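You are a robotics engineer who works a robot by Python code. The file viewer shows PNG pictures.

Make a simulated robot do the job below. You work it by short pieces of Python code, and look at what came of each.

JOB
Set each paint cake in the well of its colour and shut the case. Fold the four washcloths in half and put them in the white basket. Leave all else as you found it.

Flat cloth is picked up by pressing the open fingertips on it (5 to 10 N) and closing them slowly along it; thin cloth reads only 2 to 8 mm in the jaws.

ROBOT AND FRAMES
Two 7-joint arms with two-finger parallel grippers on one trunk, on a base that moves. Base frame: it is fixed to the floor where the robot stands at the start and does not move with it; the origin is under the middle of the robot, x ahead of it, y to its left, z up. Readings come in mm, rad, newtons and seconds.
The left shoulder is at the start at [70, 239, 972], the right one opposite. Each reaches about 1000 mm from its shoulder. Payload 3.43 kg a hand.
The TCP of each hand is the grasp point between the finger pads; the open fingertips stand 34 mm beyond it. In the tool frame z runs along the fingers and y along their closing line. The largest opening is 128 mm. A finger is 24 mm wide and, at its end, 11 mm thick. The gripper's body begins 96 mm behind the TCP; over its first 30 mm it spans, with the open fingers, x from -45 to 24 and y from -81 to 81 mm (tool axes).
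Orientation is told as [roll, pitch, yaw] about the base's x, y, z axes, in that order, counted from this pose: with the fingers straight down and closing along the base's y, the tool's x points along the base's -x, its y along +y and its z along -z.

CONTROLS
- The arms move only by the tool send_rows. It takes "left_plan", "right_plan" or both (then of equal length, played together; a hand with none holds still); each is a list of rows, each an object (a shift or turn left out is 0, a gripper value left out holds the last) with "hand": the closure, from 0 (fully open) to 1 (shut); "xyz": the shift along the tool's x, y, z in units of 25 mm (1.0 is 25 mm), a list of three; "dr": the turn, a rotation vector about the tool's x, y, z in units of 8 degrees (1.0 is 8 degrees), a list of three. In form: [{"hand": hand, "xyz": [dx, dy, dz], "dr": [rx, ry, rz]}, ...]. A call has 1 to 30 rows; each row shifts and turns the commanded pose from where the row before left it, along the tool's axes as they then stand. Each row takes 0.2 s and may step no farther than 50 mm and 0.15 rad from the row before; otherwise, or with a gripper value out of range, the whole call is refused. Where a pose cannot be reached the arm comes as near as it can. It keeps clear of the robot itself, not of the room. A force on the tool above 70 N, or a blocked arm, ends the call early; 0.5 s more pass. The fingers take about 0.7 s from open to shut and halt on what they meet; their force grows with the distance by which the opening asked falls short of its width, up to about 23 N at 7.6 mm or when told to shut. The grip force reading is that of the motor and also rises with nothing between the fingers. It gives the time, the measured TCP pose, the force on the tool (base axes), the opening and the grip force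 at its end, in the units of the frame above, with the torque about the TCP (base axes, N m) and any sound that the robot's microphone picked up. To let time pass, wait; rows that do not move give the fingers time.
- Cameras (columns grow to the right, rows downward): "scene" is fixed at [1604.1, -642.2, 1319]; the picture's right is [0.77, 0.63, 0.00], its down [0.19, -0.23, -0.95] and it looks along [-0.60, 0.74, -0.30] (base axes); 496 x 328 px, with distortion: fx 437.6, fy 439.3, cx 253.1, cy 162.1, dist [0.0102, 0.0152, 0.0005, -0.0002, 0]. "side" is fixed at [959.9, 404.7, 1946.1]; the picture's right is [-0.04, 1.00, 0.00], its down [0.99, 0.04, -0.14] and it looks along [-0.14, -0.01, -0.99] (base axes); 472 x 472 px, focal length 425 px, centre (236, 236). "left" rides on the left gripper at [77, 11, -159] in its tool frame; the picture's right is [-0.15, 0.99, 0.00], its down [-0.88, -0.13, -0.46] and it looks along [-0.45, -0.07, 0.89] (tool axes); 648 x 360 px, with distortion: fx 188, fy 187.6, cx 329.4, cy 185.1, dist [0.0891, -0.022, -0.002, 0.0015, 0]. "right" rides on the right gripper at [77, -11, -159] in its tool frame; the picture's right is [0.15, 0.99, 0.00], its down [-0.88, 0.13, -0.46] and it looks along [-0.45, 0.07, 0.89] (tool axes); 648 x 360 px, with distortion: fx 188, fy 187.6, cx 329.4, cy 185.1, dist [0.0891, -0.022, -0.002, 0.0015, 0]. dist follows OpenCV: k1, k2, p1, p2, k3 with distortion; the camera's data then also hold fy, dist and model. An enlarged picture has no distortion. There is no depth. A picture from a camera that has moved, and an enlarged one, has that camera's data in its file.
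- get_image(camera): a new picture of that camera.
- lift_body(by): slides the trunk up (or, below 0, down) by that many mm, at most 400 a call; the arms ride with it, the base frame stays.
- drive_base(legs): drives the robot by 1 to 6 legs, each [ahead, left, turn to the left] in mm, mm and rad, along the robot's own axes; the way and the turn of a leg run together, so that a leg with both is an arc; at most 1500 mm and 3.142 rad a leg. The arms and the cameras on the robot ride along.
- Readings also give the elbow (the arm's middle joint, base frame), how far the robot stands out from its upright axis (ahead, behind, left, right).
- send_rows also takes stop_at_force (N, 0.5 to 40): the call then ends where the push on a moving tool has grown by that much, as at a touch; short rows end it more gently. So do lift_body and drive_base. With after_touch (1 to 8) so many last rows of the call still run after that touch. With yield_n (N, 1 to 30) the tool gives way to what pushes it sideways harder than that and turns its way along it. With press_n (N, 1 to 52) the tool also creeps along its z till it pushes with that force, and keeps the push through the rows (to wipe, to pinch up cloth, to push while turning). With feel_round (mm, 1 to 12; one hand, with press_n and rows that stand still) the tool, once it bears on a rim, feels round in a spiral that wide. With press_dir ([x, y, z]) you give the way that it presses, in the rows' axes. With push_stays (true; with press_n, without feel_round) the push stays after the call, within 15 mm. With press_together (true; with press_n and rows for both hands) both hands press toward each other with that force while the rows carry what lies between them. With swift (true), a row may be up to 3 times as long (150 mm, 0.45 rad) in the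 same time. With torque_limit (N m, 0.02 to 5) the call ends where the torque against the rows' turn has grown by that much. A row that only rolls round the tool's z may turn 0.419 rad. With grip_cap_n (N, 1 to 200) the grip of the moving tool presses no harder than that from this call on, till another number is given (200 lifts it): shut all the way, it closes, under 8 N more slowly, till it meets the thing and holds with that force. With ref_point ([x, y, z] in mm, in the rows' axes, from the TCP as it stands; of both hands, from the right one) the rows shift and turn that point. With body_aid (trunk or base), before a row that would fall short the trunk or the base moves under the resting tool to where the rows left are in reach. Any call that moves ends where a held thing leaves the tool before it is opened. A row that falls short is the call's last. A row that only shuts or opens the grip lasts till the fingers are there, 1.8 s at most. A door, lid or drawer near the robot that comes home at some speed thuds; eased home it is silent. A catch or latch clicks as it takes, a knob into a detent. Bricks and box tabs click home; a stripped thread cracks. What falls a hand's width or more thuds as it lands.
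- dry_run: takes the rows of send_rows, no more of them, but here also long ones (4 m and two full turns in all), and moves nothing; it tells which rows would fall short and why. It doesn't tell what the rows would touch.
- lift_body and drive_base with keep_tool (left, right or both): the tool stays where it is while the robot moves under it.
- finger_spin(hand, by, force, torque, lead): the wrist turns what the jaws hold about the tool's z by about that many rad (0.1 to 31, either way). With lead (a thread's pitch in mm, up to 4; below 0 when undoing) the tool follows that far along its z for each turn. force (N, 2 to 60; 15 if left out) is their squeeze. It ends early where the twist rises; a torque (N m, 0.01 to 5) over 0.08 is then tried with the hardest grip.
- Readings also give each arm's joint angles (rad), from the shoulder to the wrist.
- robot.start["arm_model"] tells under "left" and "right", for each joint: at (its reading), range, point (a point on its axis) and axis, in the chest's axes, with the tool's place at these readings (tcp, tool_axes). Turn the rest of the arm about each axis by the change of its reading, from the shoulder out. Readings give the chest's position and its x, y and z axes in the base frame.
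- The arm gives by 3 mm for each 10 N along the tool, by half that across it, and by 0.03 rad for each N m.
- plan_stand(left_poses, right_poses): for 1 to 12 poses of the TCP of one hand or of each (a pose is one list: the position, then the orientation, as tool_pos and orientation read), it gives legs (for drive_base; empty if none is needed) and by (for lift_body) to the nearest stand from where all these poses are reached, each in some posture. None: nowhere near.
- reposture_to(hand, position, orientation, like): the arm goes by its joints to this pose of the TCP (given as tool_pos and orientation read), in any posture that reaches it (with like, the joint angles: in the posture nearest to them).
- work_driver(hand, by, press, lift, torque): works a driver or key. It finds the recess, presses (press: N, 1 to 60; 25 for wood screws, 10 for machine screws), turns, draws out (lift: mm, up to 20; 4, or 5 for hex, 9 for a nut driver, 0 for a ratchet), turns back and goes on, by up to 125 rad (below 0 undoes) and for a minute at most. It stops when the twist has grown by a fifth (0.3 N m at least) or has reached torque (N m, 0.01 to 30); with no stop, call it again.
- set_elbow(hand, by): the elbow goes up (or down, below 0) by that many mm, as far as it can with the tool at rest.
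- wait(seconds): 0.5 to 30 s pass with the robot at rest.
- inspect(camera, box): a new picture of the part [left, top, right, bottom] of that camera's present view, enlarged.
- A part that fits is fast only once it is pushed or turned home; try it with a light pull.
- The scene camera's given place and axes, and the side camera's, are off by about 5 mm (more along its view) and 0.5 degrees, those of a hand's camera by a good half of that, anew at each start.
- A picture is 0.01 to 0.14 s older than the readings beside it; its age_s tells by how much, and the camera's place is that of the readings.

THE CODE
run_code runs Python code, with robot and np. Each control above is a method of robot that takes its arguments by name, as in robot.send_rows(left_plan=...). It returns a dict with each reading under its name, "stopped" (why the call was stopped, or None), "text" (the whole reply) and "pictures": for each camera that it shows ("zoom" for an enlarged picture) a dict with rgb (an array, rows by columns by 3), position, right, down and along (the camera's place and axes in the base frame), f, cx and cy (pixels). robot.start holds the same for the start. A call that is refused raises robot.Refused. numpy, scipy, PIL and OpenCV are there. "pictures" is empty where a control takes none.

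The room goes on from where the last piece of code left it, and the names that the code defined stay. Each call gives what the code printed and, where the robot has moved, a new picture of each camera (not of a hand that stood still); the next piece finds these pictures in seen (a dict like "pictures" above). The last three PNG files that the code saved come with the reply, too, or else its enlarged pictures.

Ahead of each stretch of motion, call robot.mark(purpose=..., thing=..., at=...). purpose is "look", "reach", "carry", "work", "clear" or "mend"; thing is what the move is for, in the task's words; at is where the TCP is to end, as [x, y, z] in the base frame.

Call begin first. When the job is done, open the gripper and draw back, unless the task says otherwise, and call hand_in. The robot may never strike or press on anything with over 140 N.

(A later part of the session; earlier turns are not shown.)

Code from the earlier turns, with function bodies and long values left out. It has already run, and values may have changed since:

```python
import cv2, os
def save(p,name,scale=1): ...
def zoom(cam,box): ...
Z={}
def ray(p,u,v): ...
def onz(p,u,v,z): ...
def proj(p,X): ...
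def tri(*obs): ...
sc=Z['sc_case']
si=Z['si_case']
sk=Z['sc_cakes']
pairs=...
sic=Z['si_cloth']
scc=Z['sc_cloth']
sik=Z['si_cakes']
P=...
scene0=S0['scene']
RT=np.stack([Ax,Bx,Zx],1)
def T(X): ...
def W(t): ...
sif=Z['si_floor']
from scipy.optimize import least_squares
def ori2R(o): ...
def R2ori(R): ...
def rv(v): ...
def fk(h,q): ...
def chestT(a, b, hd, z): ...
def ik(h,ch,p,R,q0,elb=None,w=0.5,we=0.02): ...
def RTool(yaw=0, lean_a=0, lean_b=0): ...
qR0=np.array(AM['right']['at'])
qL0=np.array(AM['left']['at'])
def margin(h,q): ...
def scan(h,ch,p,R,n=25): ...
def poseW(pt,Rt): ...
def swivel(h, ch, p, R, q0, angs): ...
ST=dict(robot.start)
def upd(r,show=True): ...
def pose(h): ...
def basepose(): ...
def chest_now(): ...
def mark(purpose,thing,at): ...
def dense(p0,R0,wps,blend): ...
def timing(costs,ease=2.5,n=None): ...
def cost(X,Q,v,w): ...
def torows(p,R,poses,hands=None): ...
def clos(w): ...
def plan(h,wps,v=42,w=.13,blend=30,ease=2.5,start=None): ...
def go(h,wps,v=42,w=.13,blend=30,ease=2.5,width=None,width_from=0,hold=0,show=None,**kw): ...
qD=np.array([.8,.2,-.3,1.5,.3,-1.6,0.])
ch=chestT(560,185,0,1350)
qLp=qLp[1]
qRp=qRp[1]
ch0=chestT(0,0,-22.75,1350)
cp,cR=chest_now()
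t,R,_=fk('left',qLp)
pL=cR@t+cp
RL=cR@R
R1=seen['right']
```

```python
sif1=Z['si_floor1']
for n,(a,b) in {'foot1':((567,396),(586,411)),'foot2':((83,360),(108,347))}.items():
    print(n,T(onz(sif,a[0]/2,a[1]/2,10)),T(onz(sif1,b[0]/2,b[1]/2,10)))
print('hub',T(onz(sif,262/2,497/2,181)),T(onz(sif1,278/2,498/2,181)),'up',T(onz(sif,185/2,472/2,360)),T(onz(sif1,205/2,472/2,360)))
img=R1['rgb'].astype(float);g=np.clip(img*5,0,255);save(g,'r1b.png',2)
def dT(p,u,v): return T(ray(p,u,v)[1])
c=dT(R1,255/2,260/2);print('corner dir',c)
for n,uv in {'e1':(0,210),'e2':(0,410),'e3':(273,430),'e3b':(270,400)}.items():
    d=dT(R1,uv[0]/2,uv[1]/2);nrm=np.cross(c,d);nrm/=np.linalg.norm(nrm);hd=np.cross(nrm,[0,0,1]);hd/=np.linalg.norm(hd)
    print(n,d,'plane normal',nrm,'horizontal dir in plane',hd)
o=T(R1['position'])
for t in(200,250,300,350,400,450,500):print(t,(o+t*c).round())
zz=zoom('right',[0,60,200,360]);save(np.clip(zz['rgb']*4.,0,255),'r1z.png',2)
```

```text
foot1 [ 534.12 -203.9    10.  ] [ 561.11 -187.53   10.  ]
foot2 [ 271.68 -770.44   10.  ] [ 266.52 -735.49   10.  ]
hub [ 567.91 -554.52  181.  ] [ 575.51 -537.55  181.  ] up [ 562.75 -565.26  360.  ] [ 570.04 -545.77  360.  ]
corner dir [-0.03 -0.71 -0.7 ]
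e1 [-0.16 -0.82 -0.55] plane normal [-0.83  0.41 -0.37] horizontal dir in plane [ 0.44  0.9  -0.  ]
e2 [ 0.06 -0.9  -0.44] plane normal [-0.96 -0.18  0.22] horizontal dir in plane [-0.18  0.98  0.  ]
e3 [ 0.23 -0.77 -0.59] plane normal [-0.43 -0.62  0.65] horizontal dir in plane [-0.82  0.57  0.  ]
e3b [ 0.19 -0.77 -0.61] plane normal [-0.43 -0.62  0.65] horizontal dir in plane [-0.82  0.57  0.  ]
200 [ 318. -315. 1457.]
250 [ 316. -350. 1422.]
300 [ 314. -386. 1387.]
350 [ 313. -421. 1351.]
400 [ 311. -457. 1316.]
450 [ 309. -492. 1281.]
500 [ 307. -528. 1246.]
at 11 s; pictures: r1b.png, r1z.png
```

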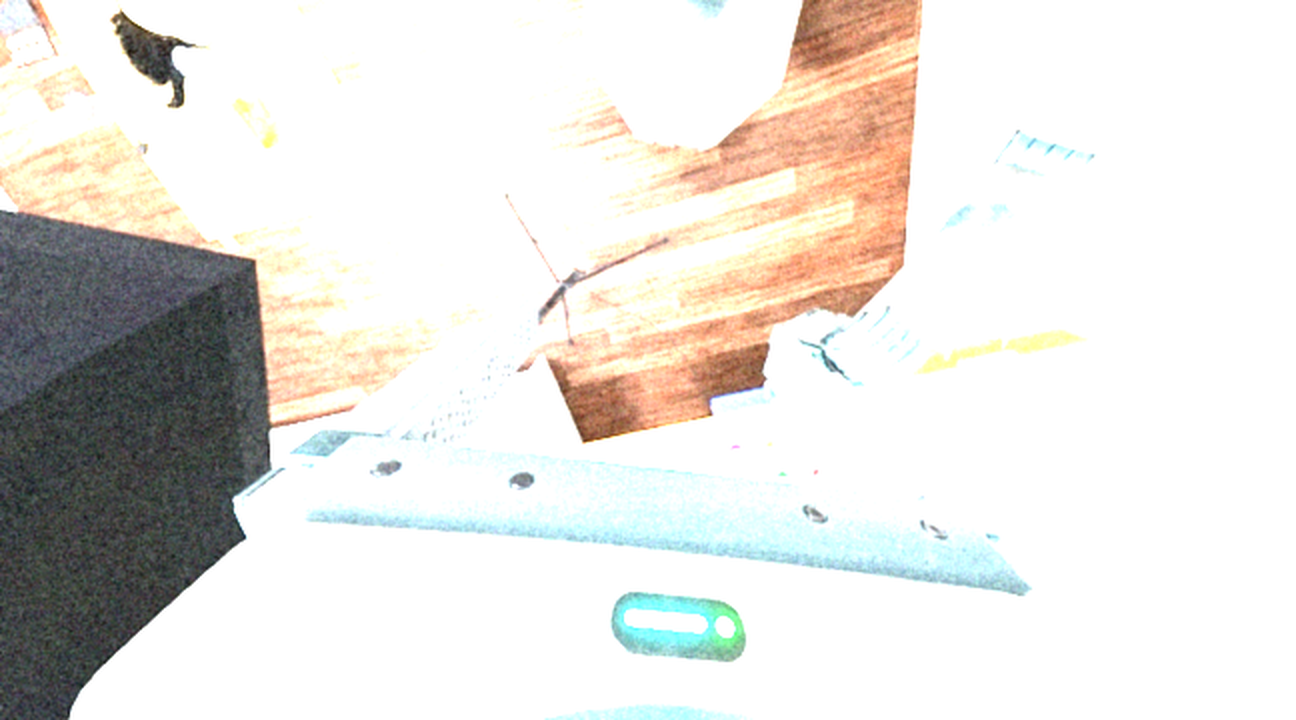

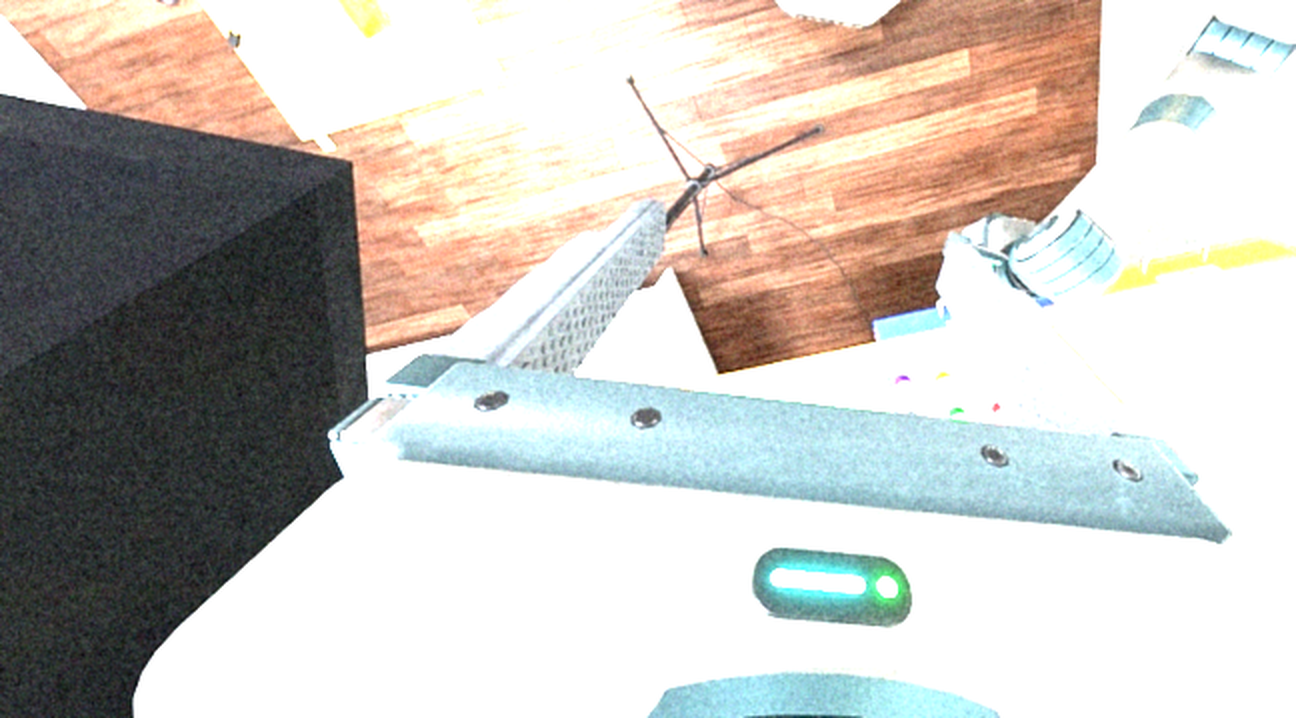

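```python
mark('clear','left elbow, off the wall',pose('left')[0])
upd(robot.set_elbow(hand='left',by=-65),'left')
print(ST['stands out'],basepose())
def leg(frm,to,arc=True):
    a,b,h=frm;d=np.array([to[0]-a,to[1]-b,0.]);dh=np.radians(to[2]-h)
    if arc:
        v=rv([0,0,-np.radians(h)-dh/2])@d/np.sinc(dh/2/np.pi)
    else: v=rv([0,0,-np.radians(h)])@d
    return [float(v[0]),float(v[1]),float(dh)]
print(leg(basepose(),(80,180,0)),leg(basepose(),(80,180,0),False))
```

```text
t 12.4 stopped: None
  left [ 673.9  -29.1 1006.9] z [ 0.52 -0.22 -0.82] x [-0.39 -0.92  0.  ] F [-0.   0.2  0.5] w 127.9 gf 0.0 elb [361. 189. 974.] q [ 0.39  0.19 -0.18  2.08  0.15 -1.83  1.83]
[710.0, 300.0, 380.0, 420.0] (np.float64(-0.8924463479205336), np.float64(-0.05949383231312415), np.float64(-22.636550384489393))
[44.26832729117265, 193.6908417301265, 0.39508233550292826] [5.358835707946517, 197.32281184686997, 0.39508233550292826]
at 12 s; pictures: scene, side
```

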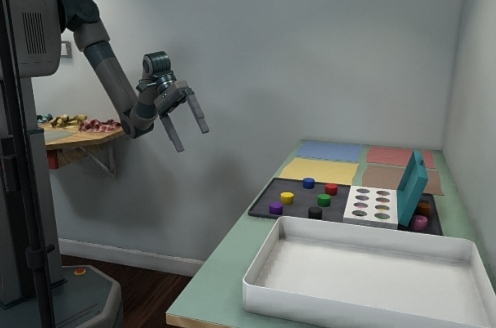

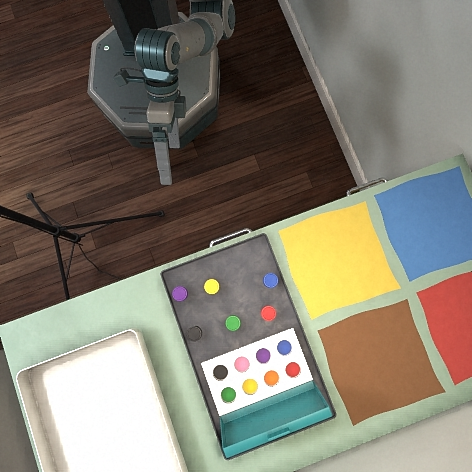

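```python
CAL=[]
def tips(h):
    p,R=pose(h);w=ST[h+'_gripper_width']/2
    return {(sy,sx,o):W(p+R@np.array([sx*12,sy*(w+o*11),34])) for sy in(-1,1) for sx in(-1,1) for o in(0,1)}
CAL.append((dict(ST),zoom('scene',[140,90,222,160]),zoom('side',[130,120,208,198])))
mark('reach','paint cakes',[957,-10,1437])
l1=leg(basepose(),(80,180,0))
upd(robot.drive_base(legs=[l1,[470,5,0]]))
print(basepose(),ST['stands out'])
```

```text
t 17.1 stopped: None
  left [1185.7  411.9 1007.6] z [ 0.57 -0.   -0.82] x [-0.01 -1.   -0.  ] F [-0.3 -0.3  1. ] w 127.9 gf 0.0 elb [815. 494. 973.] q [ 0.39  0.19 -0.18  2.08  0.14 -1.83  1.83]
  right [ 993.2  155.2 1438.7] z [ 0.  0. -1.] x [-1.    0.01 -0.  ] F [ 0.3  0.2 -0.3] w 127.9 gf 0.1 elb [ 947. -174. 1608.] q [ 2.23  0.34 -1.48  1.79 -0.89  1.71 -1.61]
(np.float64(551.9636105104262), np.float64(181.5665791721995), np.float64(-0.6349710514657815)) [710.0, 300.0, 380.0, 420.0]
at 17 s; pictures: scene, right, left, side, 027_zoom.png, 028_zoom.png
```

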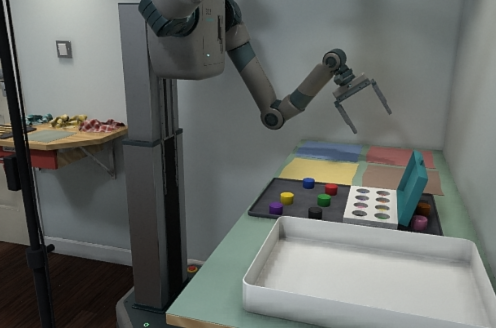

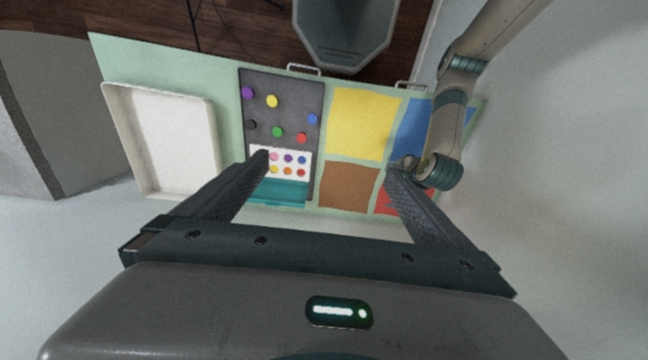

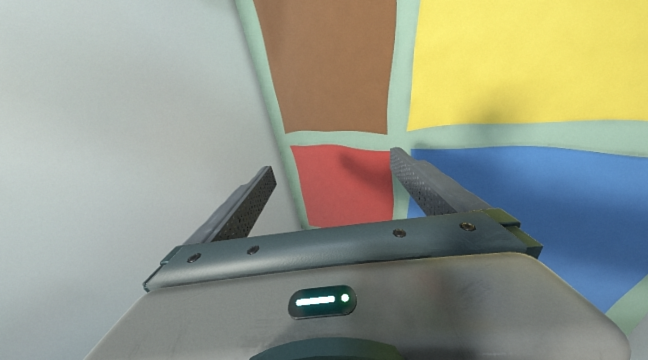

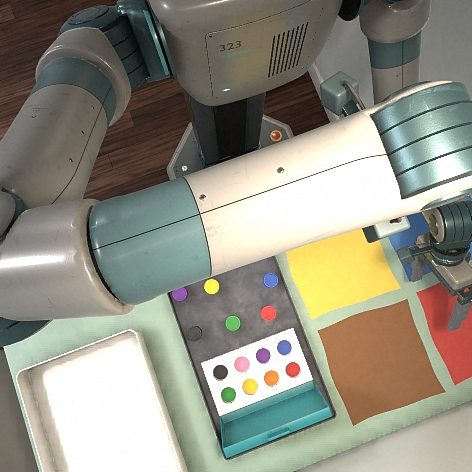

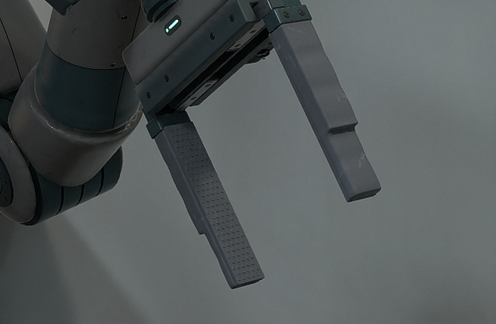

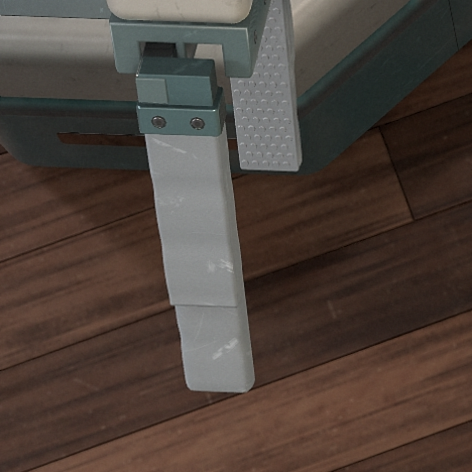

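```python
CAL.append((dict(ST),zoom('scene',[322,70,404,140]),zoom('side',[394,255,472,333])))
pt=np.array([1096,-29,930.]);Rt=RTool(0)
q=swivel('right',chest_now(),pt,Rt,qD,[105])[0];print(q)
mark('reach','green paint cake',pt)
try:
    upd(robot.reposture_to(hand='right',position=[float(x) for x in W(pt)],orientation=[float(x) for x in R2ori(RT@Rt)],like=[float(x) for x in q[1]]),'right')
except robot.Refused as e: print('refused',e)
```

```text
(105, array([ 0.98,  0.7 , -1.26,  1.88,  1.12, -1.62,  1.09]), 0.0, array([ 913., -314., 1165.]), np.float64(0.39), 510)
t 23.6 stopped: None
  right [1096.1  -29.3  930.2] z [ 0.  0. -1.] x [-1. -0. -0.] F [ 0.1  0.2 -0.2] w 127.9 gf 0.0 elb [ 910. -313. 1162.] q [ 0.96  0.7  -1.23  1.89  1.11 -1.63  1.09]
at 24 s; pictures: scene, right, side, 031_zoom.png, 032_zoom.png
```

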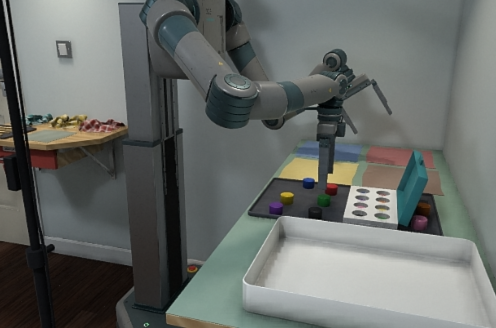

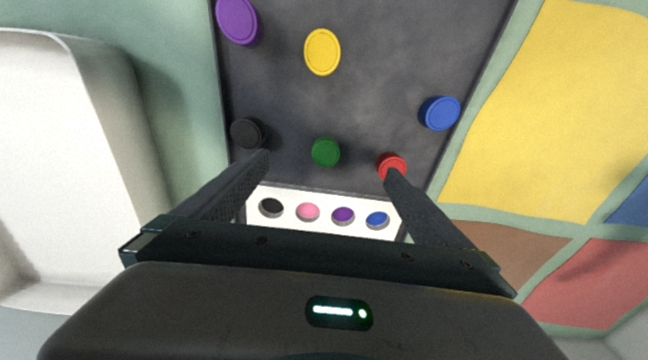

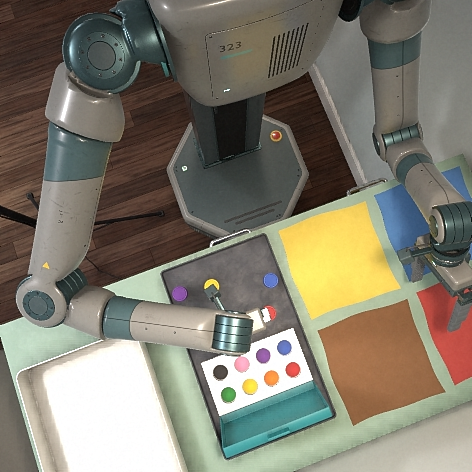

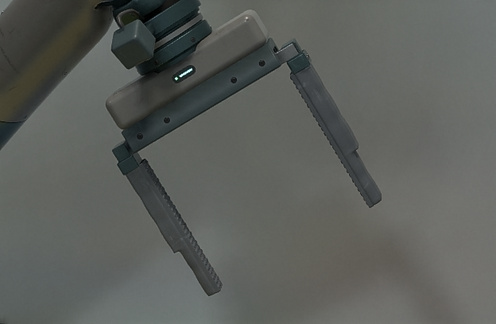

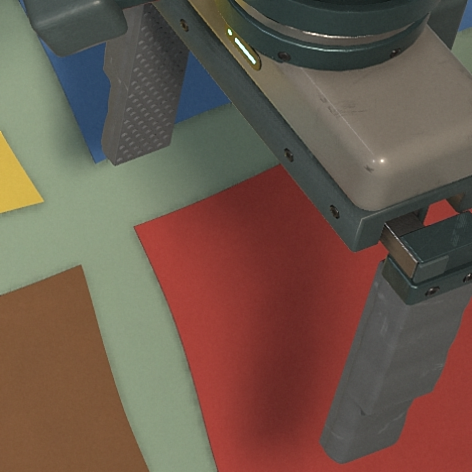

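```python
R2=seen['right']
CAL.append((dict(ST),zoom('scene',[290,150,372,220]),None))
def pose_of(st,h): return np.array(st[h+'_tool_pos']),ori2R(st[h+'_orientation'])
def tipW(st,h,sy,sx,o,z=34):
    p,R=pose_of(st,h);w=st[h+'_gripper_width']/2
    return p+R@np.array([sx*12,sy*(w+o*11),z])
def crop(p,c,half,scale,pts=(),gain=1):
    im=np.clip(np.asarray(p['rgb'])*float(gain),0,255).astype(np.uint8)
    M=np.array([[scale,0,(half-c[0])*scale],[0,scale,(half-c[1])*scale]],float)
    out=cv2.warpAffine(im,M,(int(2*half*scale),int(2*half*scale)),flags=cv2.INTER_CUBIC)
    for q in pts:
        x,y=M@np.array([q[0],q[1],1]);cv2.circle(out,(int(round(x)),int(round(y))),2,(255,0,0),-1)
    return out
views=[(CAL[0][0],'left',CAL[0][1]),(CAL[0][0],'left',CAL[0][2]),(CAL[1][0],'left',CAL[1][1]),(CAL[1][0],'left',CAL[1][2]),(CAL[2][0],'right',CAL[2][1]),(robot.start,'left',Z['g3']),(robot.start,'left',Z['g2']),(robot.start,'right',Z['g1'])]
tiles=[]
for st,h,p in views:
    for sy in(-1,1):
        pts=[proj(p,tipW(st,h,sy,sx,o)) for sx in(-1,1) for o in(0,1)];c=np.mean(pts,0)
        tiles.append(crop(p,c,60,2.5,pts,1.6))
save(np.vstack([np.hstack(tiles[i*4:i*4+4]) for i in range(4)]),'cal.png')
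```

```text
at 24 s; pictures: cal.png
```

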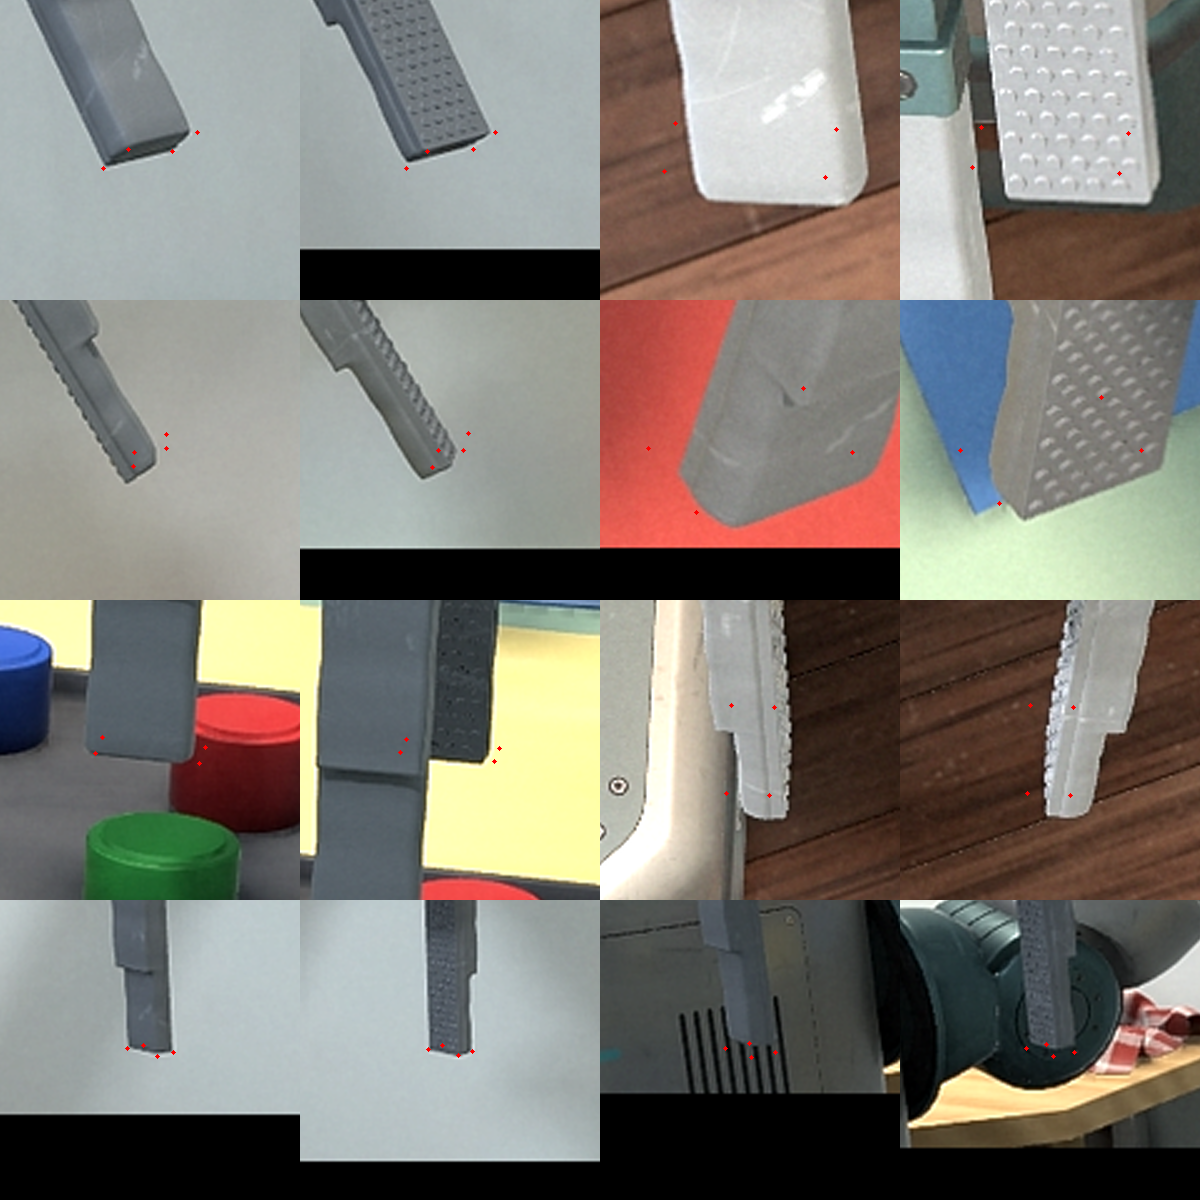

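```python
OFF=[(-2,-2),(-2,-3.5),(33,29),(32,31),(-8,15),(-9.5,11.5),(29,22),(26,21),(-10,1),(-9,2),(17,25),(19,24),(-.5,-2),(-1,-1),(2,-7),(0,-6)]
KN=[];i=0
for (st,h,p),cam in zip(views,['scene','side','scene','side','scene','side','scene','scene']):
    for sy in(-1,1):
        X=tipW(st,h,sy,0,.5);KN.append((cam,p,X,proj(p,X)+np.array(OFF[i])/2.5,h));i+=1
Z['r_a']=zoom('right',[235,110,420,235]);save(Z['r_a'],'r_a.png',2)
Z['r_b']=zoom('right',[205,0,475,150]);save(Z['r_b'],'r_b.png',2)
ST2=dict(ST)
for k in('r_a','r_b'):print({a:b for a,b in Z[k].items() if a!='rgb'})
```

```text
{'position': array([ 955.4,  357. , 1089.7]), 'right': array([-0.52,  0.86,  0.  ]), 'down': array([0.76, 0.46, 0.46]), 'along': array([ 0.39,  0.24, -0.89]), 'f': 544.9, 'cx': 329.7, 'cy': 214.8, 'age_s': 0.035}
{'position': array([ 955.4,  357. , 1089.7]), 'right': array([-0.52,  0.86,  0.  ]), 'down': array([0.76, 0.46, 0.46]), 'along': array([ 0.39,  0.24, -0.89]), 'f': 469.7, 'cx': 300.7, 'cy': 438.6, 'age_s': 0.035}
at 24 s; pictures: r_a.png, r_b.png
```

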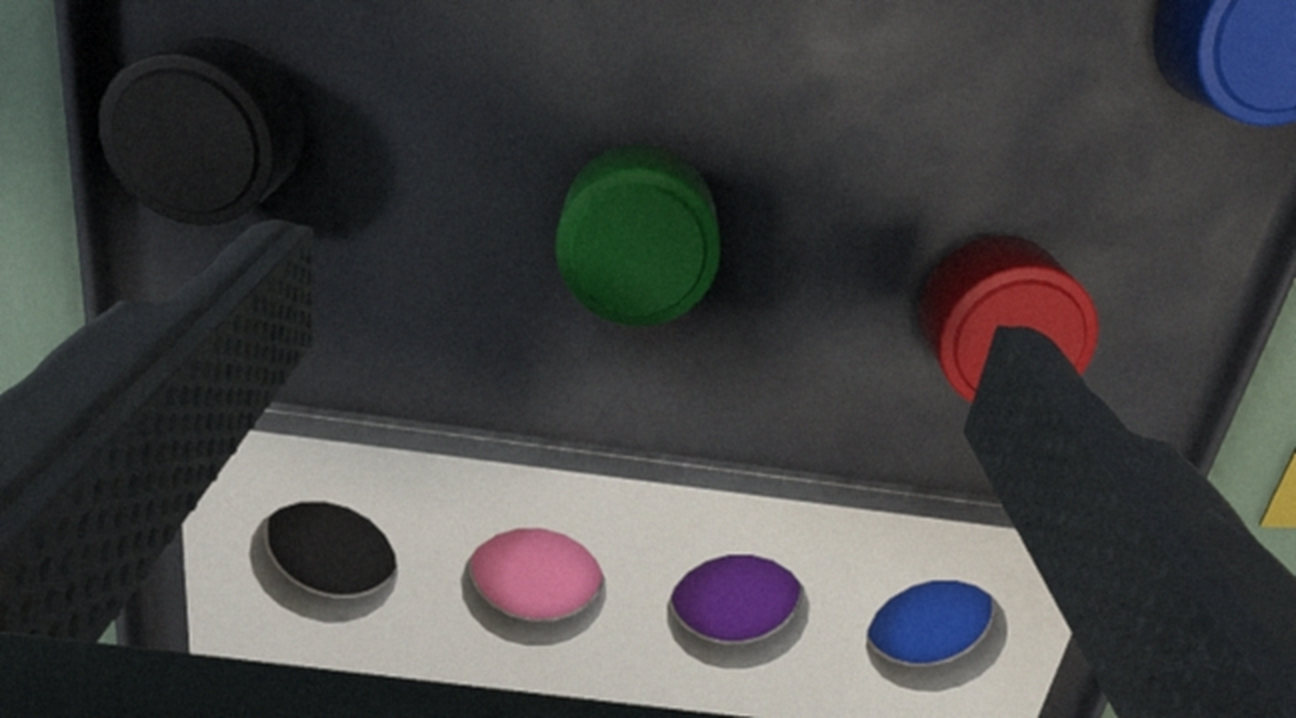

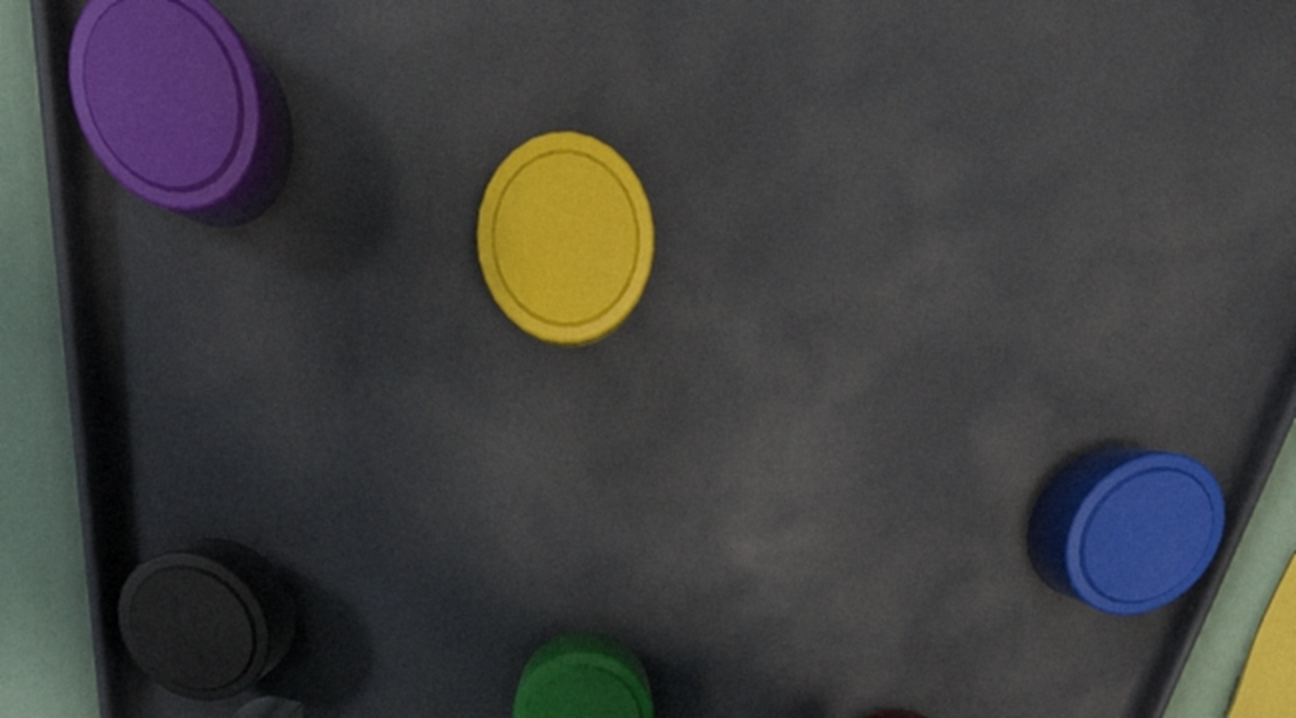

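```python
def corr(p,cam,par):
    x=par[cam];Rc=np.stack([p['right'],p['down'],p['along']],1)
    u,_,vt=np.linalg.svd(Rc);Rc=u@vt
    R=Rc@rv(x[3:]*1e-3);q=dict(p);q['position']=np.asarray(p['position'])+Rc@x[:3]
    q['right'],q['down'],q['along']=R[:,0],R[:,1],R[:,2];return q
ang=np.linspace(0,2*np.pi,72,endpoint=False);CIR=np.stack([np.cos(ang),np.sin(ang),0*ang],1)
def bbc(p,X,r):
    uv=proj(p,X+r*CIR);return (uv.max(0)+uv.min(0))/2
cols=['black','pink','purple','blue','green','yellow','orange','red']
OB=[] # name, cam, pic, uv, radius, dz, sigma
def ob(n,cam,p,U,r=0,dz=0,s=1.): OB.append((n,cam,p,np.array(U)/2.-.25,r,dz,s))
for k,(a,b) in pairs.items():
    if k in cols: ob('w_'+k,'scene',sc,a,20.5,0,.7);ob('w_'+k,'side',si,b,20.5,0,.7)
    else: ob(k,'scene',sc,a);ob(k,'side',si,b)
for k,(a,b) in P.items(): ob('c_'+k,'scene',sk,a,15.5,0,.7);ob('c_'+k,'side',sik,b,15.5,0,.7)
PC={'blue FL':((219,199),(905,83)),'blue FR':((154,275),(636,174)),'blue BR':((485,305),(749,446)),'yel FL':((155,286),(611,192)),'yel BL':((492,317),(721,467)),
'brown FL':((537,321),(741,500)),'brown BL':((906,354),(861,792)),'brown BR':((936,482),(570,899)),'red FR':((530,309),(769,480)),'red BR':((890,339),(890,771)),'table FL':((191,190),(914,43))}
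for k,(a,b) in PC.items(): ob(k,'scene',scc,a);ob(k,'side',sic,b)
ra,rb=Z['r_a'],Z['r_b']
ob('c_black','right',ra,(186.5,139.5),19,-1.5);ob('c_green','right',ra,(638.5,248),19,-1.5)
for k,U in zip(cols,[(323.5,561),(534,586),(738,611),(936.5,635.5)]):ob('w_'+k,'right',ra,U,20.5)
ob('c_yellow','right',rb,(566,237.5),19,-1.5);ob('c_blue','right',rb,(1145.5,532.5),19,-1.5);ob('c_black','right',rb,(193.5,625),19,-1.5)
KN2=list(KN)
for sy,U in((-1,(312,285.5)),(1,(981,379.5))): KN2.append(('right',ra,tipW(ST2,'right',sy,0,0),np.array(U)/2-.25,'own'))
names=sorted({o[0] for o in OB});cams=['scene','side','right']
X0=np.array([tri(*[(o[2],*o[3]) for o in OB if o[0]==n and o[1]!='right'])[0] for n in names])
def unpack(x): return {c:x[6*i:6*i+6] for i,c in enumerate(cams)},dict(zip(names,x[18:].reshape(-1,3)))
def resid(x,verbose=False):
    par,pt=unpack(x);r=[];cache={}
    def cp(p,cam):
        if id(p) not in cache: cache[id(p)]=corr(p,cam,par)
        return cache[id(p)]
    for n,cam,p,uv,rad,dz,s in OB:
        q=cp(p,cam);X=pt[n]+[0,0,dz];e=(bbc(q,X,rad) if rad else proj(q,X))-uv;r+=list(e/s)
        if verbose and np.abs(e).max()>1: print(n,cam,e)
    for cam,p,X,uv,h in KN2:
        q=cp(p,cam);mm=np.linalg.norm(X-p['position'])/p['f'];e=(proj(q,X)-uv)*mm
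        s={'own':.4,'right':.7,'left':1.3}[h];r+=list(e/s)
        if verbose: print('tip',cam,h,e)
    for c in cams:
        k=.6 if c=='right' else 1
        r+=list(par[c][:3]/(k*np.array([4,4,7])))+list(par[c][3:]/(7*k))
    wz=np.array([pt['w_'+c][2] for c in cols]);r+=list((wz-wz.mean())/.2)
    cz=np.array([pt['c_'+c][2] for c in P]);r+=list((cz-cz.mean())/.2)
    return np.array(r)
s=least_squares(resid,np.concatenate([np.zeros(18),X0.ravel()]))
PAR,PT=unpack(s.x);resid(s.x,True);print(PAR)
for n in names: print(n,T(PT[n]))
```

```text
c_black right [-0.01 -1.11]
tip scene left [-0.13 -0.38]
tip scene left [-0.27 -0.37]
tip side left [ 0.36 -0.12]
tip side left [ 0.24 -0.  ]
tip scene left [-0.63 -0.77]
tip scene left [ 0.11 -0.53]
tip side left [ 1.08 -0.64]
tip side left [ 1.01 -0.32]
tip scene right [-0.43 -0.26]
tip scene right [-0.5   0.26]
tip side left [ 0.54 -0.77]
tip side left [-0.55 -0.96]
tip scene left [-0.35  0.16]
tip scene left [-0.31  0.58]
tip scene right [-0.01 -0.39]
tip scene right [0.58 0.37]
tip right own [0.38 0.31]
tip right own [-0.9  -0.15]
{'scene': array([-0.08,  4.46, -5.13,  3.07,  1.4 , -5.58]), 'side': array([-1.21,  1.11, -2.49,  4.78, -3.78,  1.54]), 'right': array([ 0.17, -1.15, -0.58, -2.57,  3.51, -0.41])}
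blue BR [1160.53  441.43  820.14]
blue FL [918.9  698.36 817.94]
blue FR [912.07 445.67 819.67]
brown BL [1446.75  412.67  820.06]
brown BR [1439.84  160.87  819.63]
brown FL [1199.11  417.44  818.75]
c_black [1085.67 -134.1   849.34]
c_blue [1028.41   96.28  849.27]
c_green [1095.34  -32.73  849.34]
c_purple [ 977.62 -134.04  849.41]
c_red [1104.03   60.96  849.27]
c_yellow [990.11 -51.42 849.35]
case BL [1297.23  105.79  841.14]
case BR [1296.86 -142.61  840.81]
case FL [1160.46  106.95  840.18]
case FR [1160.61 -143.03  840.66]
lid tip L [1332.07  104.93  970.16]
lid tip R [1331.59 -141.58  970.4 ]
lid top R [1353.77 -142.27  965.52]
red BR [1439.11  440.9   821.54]
red FR [1192.55  446.1   818.68]
table FL [889.35 721.04 818.21]
w_black [1199.3  -105.32  840.29]
w_blue [1199.35   68.28  840.23]
w_green [1257.55 -105.12  840.31]
w_orange [1257.5    10.65  840.31]
w_pink [1199.33  -47.33  840.3 ]
w_purple [1199.36   10.51  840.3 ]
w_red [1257.46   68.63  840.3 ]
w_yellow [1257.33  -47.23  840.31]
yel BL [1167.77  412.31  820.34]
yel FL [918.57 419.4  818.94]
at 24 s; pictures: none, as the robot has not moved
```

```python
def C(p,cam): return corr(p,cam,PAR) if cam in PAR else p
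def onT(p,U,z,sc=2.): return T(onz(p,U[0]/sc-(.5-.5/sc),U[1]/sc-(.5-.5/sc),z))
def pj(p,Xt,sc=2.): return (proj(p,W(Xt))+.5)*sc-.5
def draw(p,curves,name,sc=2,gain=1.):
    im=cv2.resize(np.clip(np.asarray(p['rgb'])*gain,0,255).astype(np.uint8),None,fx=sc,fy=sc,interpolation=cv2.INTER_CUBIC)
    for c in curves:
        for uv in np.atleast_2d(pj(p,c,sc)):
            if np.abs(uv).max()<5000: cv2.circle(im,(int(round(uv[0]*4)),int(round(uv[1]*4))),4,(255,0,0),-1,cv2.LINE_AA,2)
    if name: save(im,name)
    return im
WELL={c:np.array([(1199.3,1257.5)[i//4],-105.25+57.93*(i%4),840.3]) for i,c in enumerate(cols)}
CAKE={c:T(PT['c_'+c]) for c in P}
scC,skC,siC,raC=C(sc,'scene'),C(sk,'scene'),C(si,'side'),C(ra,'right')
print('well dia',np.linalg.norm(onT(raC,(462,586),840.3)-onT(raC,(606,586),840.3)),np.linalg.norm(onT(scC,(371,481),840.3)-onT(scC,(479,487),840.3)))
def zat(p,U,a=None,b=None,sc=2.):
    o,d=ray(p,U[0]/sc-.25,U[1]/sc-.25);o=T(o);d=T(d)
    t=(a-o[0])/d[0] if a is not None else (b-o[1])/d[1];return o+t*d
print('well floor',zat(raC,(536,620),a=1199.3+20.3),zat(scC,(420,490),b=-105.2+20.3))
print('cake bottom',zat(skC,(745,411),b=-32.7-19),'cake shoulder',zat(skC,(745,336),b=-32.7-19), 'dia',zat(skC,(685,330),b=-32.7),zat(skC,(811,330),b=-32.7))
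print('case bottom',zat(scC,(529,577),b=-143))
print('pink',onT(scC,(683,495),849.3),'orange',onT(scC,(709,409),849.3))
print('lid bottom outer',zat(scC,(599,554),b=-143),'hinge',zat(scC,(536,536),b=-143),'top outer',zat(scC,(739,233),b=-143),'tip',zat(scC,(674,213),b=-143))
print('tab',[ (T(tri((scC,a[0]/2,a[1]/2),(siC,b[0]/2,b[1]/2))[0])) for a,b in (((697,100),(459,741)),((708,105),(463,759)))])
CAKE['pink']=onT(scC,(683,495),849.3);CAKE['orange']=onT(scC,(709,409),849.3)
cs=CIR[::3]
draw(scC,[WELL[c]+20.3*cs for c in cols]+[CAKE[c]+19*cs-[0,0,dz] for c in('pink','orange','red','green') for dz in(1.5,27)],'o1.png',gain=1.3)
draw(raC,[WELL[c]+20.3*cs for c in cols]+[CAKE[c]+19*cs-[0,0,dz] for c in('black','red','green','blue') for dz in(1.5,27)],'o2.png',gain=1.3)
```

```text
well dia 39.99121925013851 40.45689244869099
well floor [1219.6   -46.19  827.5 ] [1256.48  -84.9   828.88]
cake bottom [1098.39  -51.7   824.33] cake shoulder [1097.09  -51.7   848.57] dia [1076.52  -32.7   840.71] [1114.68  -32.7   845.32]
case bottom [1296.89 -143.    824.3 ]
pink [1350.01 -107.62  849.3 ] orange [1365.18  -16.37  849.3 ]
lid bottom outer [1320.21 -143.    836.98] hinge [1297.7  -143.    841.07] top outer [1353.48 -143.    965.68] tip [1331.34 -143.    970.82]
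tab [array([1342.61,  -42.72,  983.98]), array([1347.68,  -43.57,  982.92])]
at 24 s; pictures: o1.png, o2.png
```

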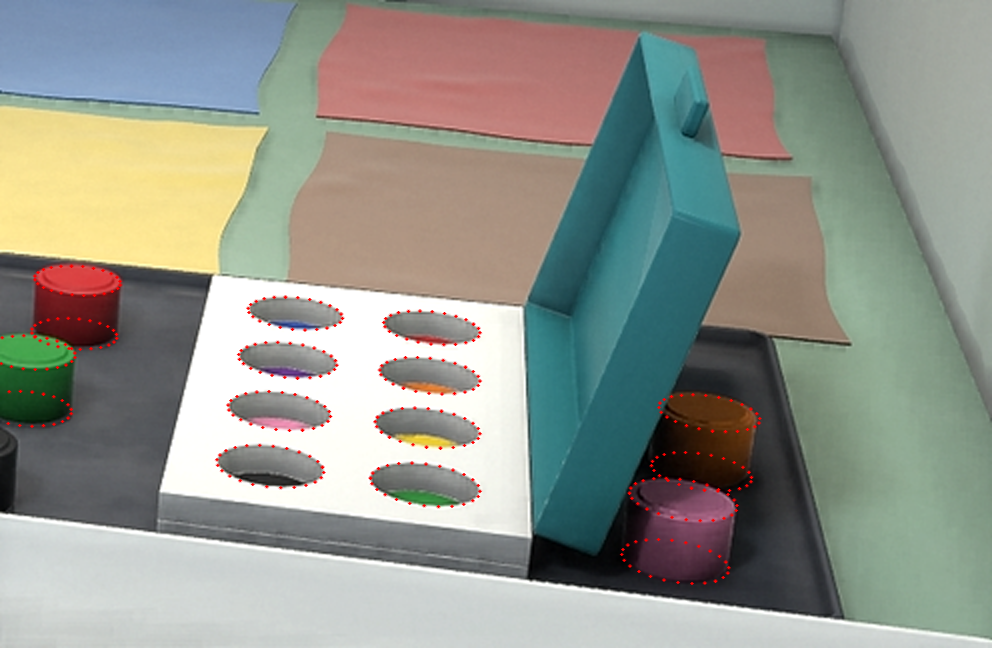

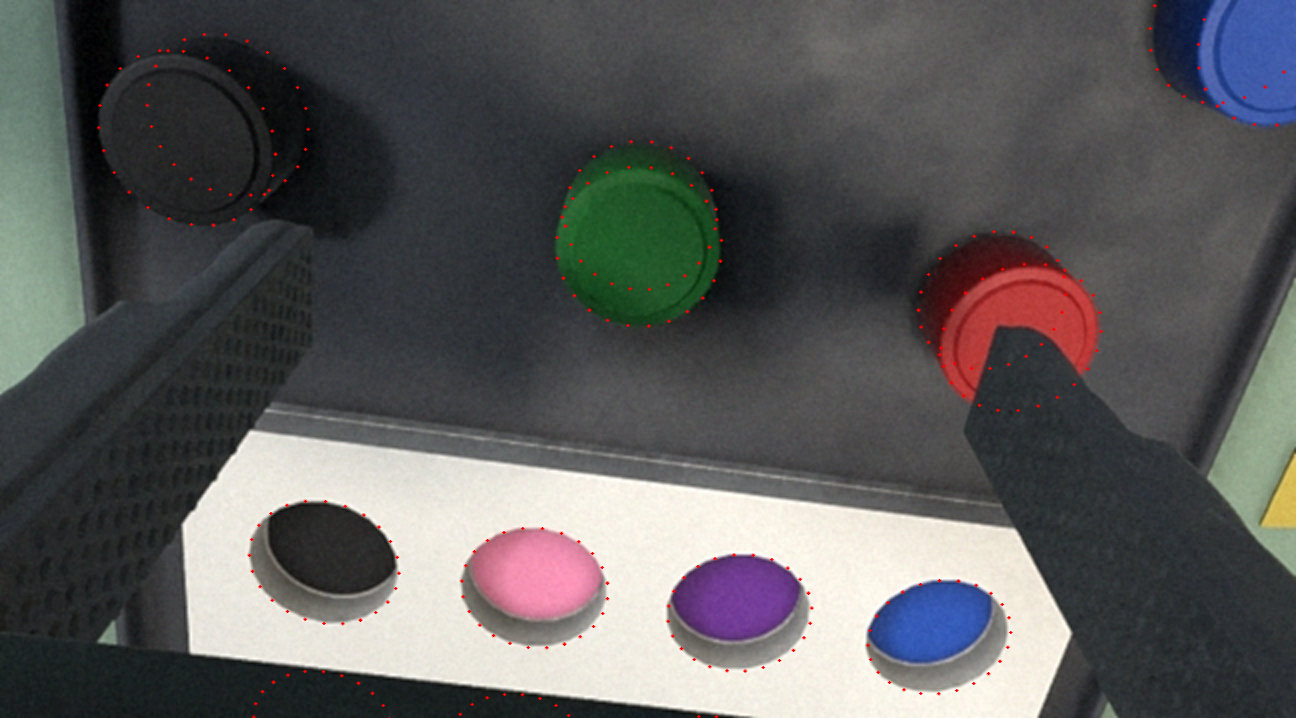

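```python
ZG=872.8;R0t=RTool(0)
def grip(h,width,cap=None,n=1,show=None):
    kw={} if cap is None else {'grip_cap_n':cap}
    return upd(robot.send_rows(**{h+'_plan':[{'hand':clos(width)}]*n},**kw),h if show is None else show)
c=CAKE['green'];g=np.array([c[0],c[1],ZG])
mark('reach','green paint cake',g)
go('right',[(g+[0,0,22],R0t),(g,R0t)],v=14,blend=10,width=49)
Z['t1']=zoom('right',[275,125,385,215]);
grip('right',0,12)
Z['t2']=zoom('right',[275,125,385,215]);Z['t3']=zoom('scene',[290,165,372,220])
save(np.hstack([Z['t1']['rgb'],Z['t2']['rgb']]),'t1.png');save(Z['t3'],'t3.png',2)
```

```text
t 25.3 stopped: None
  right [1094.8  -32.1  873. ] z [-0.  0. -1.] x [-1. -0.  0.] F [-0.   0.2 -0.2] w 49.0 gf 0.1 elb [ 897. -308. 1137.] q [ 0.88  0.69 -1.26  1.81  1.03 -1.54  1.04]
  > right joints allow a turn about the tool's z of: [2.443, -4.189]
t 26.3 stopped: None
  right [1095.2  -32.4  872.9] z [-0.  0. -1.] x [-1. -0.  0.] F [-0.1 -0.2  0.1] w 36.5 gf 10.8 elb [ 897. -308. 1137.] q [ 0.88  0.69 -1.26  1.81  1.03 -1.54  1.04]
  > right joints allow a turn about the tool's z of: [2.443, -4.189]
at 26 s; pictures: scene, right, side, t1.png, t3.png
```

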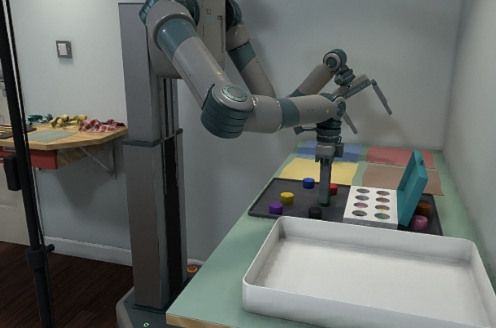

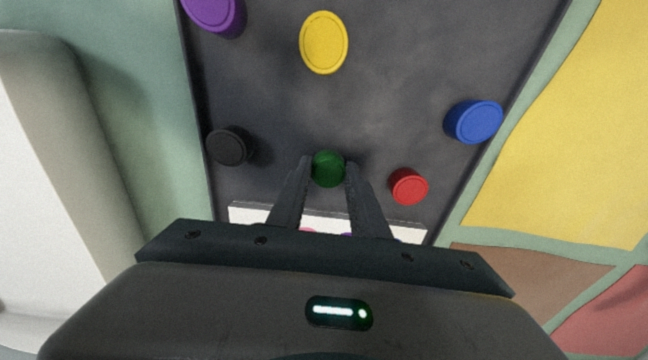

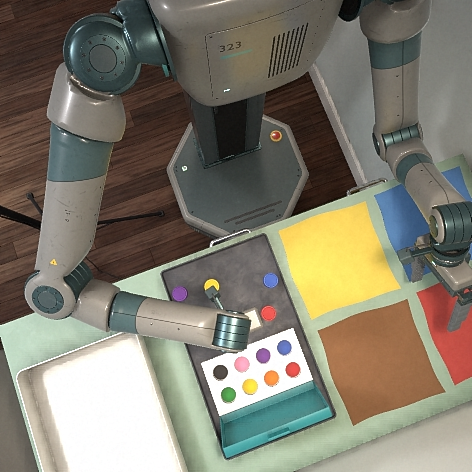

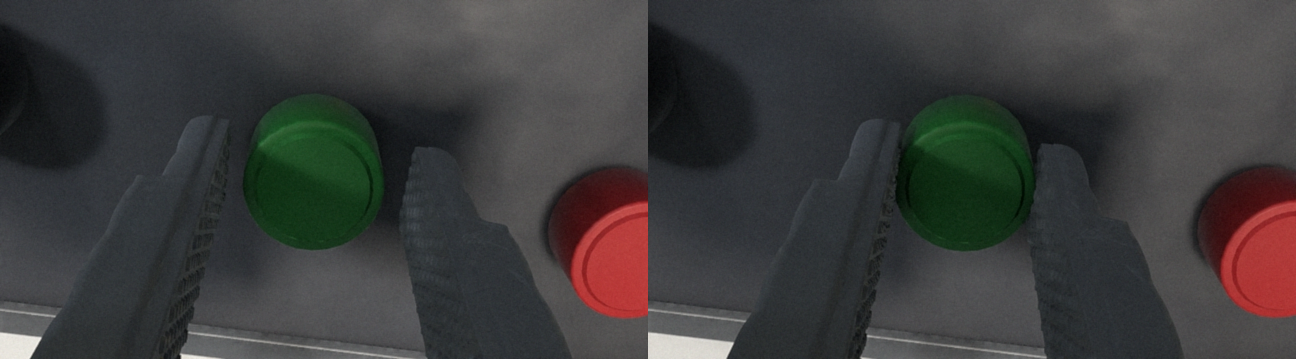

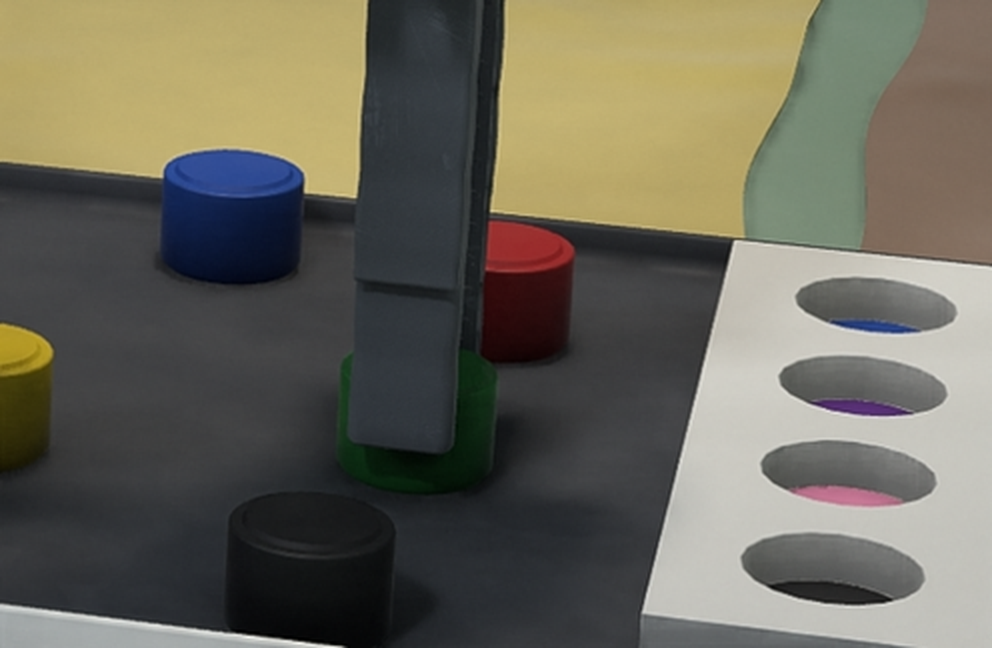

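```python
def carry(c,dz=3.5,hov=4.5,Rw=R0t,off=np.zeros(3),top=42):
    p,R=pose('right');w=WELL[c];t=np.array([w[0],w[1],ZG+16+hov])+off
    mark('carry',c+' paint cake',t-[0,0,12.5+hov])
    zt=ZG+top+off[2]
    return go('right',[(np.array([p[0],p[1],zt]),R),(np.array([t[0],t[1],zt]),Rw),(t,Rw)],v=32,blend=[18,18],ease=3)
carry('green')
def held_view(c,name='o1.png',boxr=[295,140,365,200]):
    zr=C(zoom('right',boxr),'right')
    u=proj(C(seen['scene'] if False else scene0,'scene'),W(WELL[c]))
    zs=C(zoom('scene',[int(u[0])-41,int(u[1])-34,int(u[0])+41,int(u[1])+20]),'scene')
    p,R=pose('right');ck=np.array([p[0],p[1],p[2]-ZG+824.3])
    cur=[WELL[c]+20*cs,ck+19*cs,ck+19*cs+[0,0,24]]
    a=draw(zr,cur,None,gain=1.5);b=draw(zs,cur,None,gain=1.3)
    save(a,'o1.png');save(b,'o2.png');return zr,zs
zr,zs=held_view('green')
```

```text
t 29.0 stopped: None
  right [1257.7 -105.7  892.8] z [-0. -0. -1.] x [-1. -0.  0.] F [ 0.1 -0.  -0.6] w 36.5 gf 11.2 elb [ 956. -261. 1175.] q [ 1.06  0.56 -1.21  1.2   1.14 -1.48  0.57]
  > right joints allow a turn about the tool's z of: [3.491, -3.491]
at 29 s; pictures: scene, right, side, o1.png, o2.png
```

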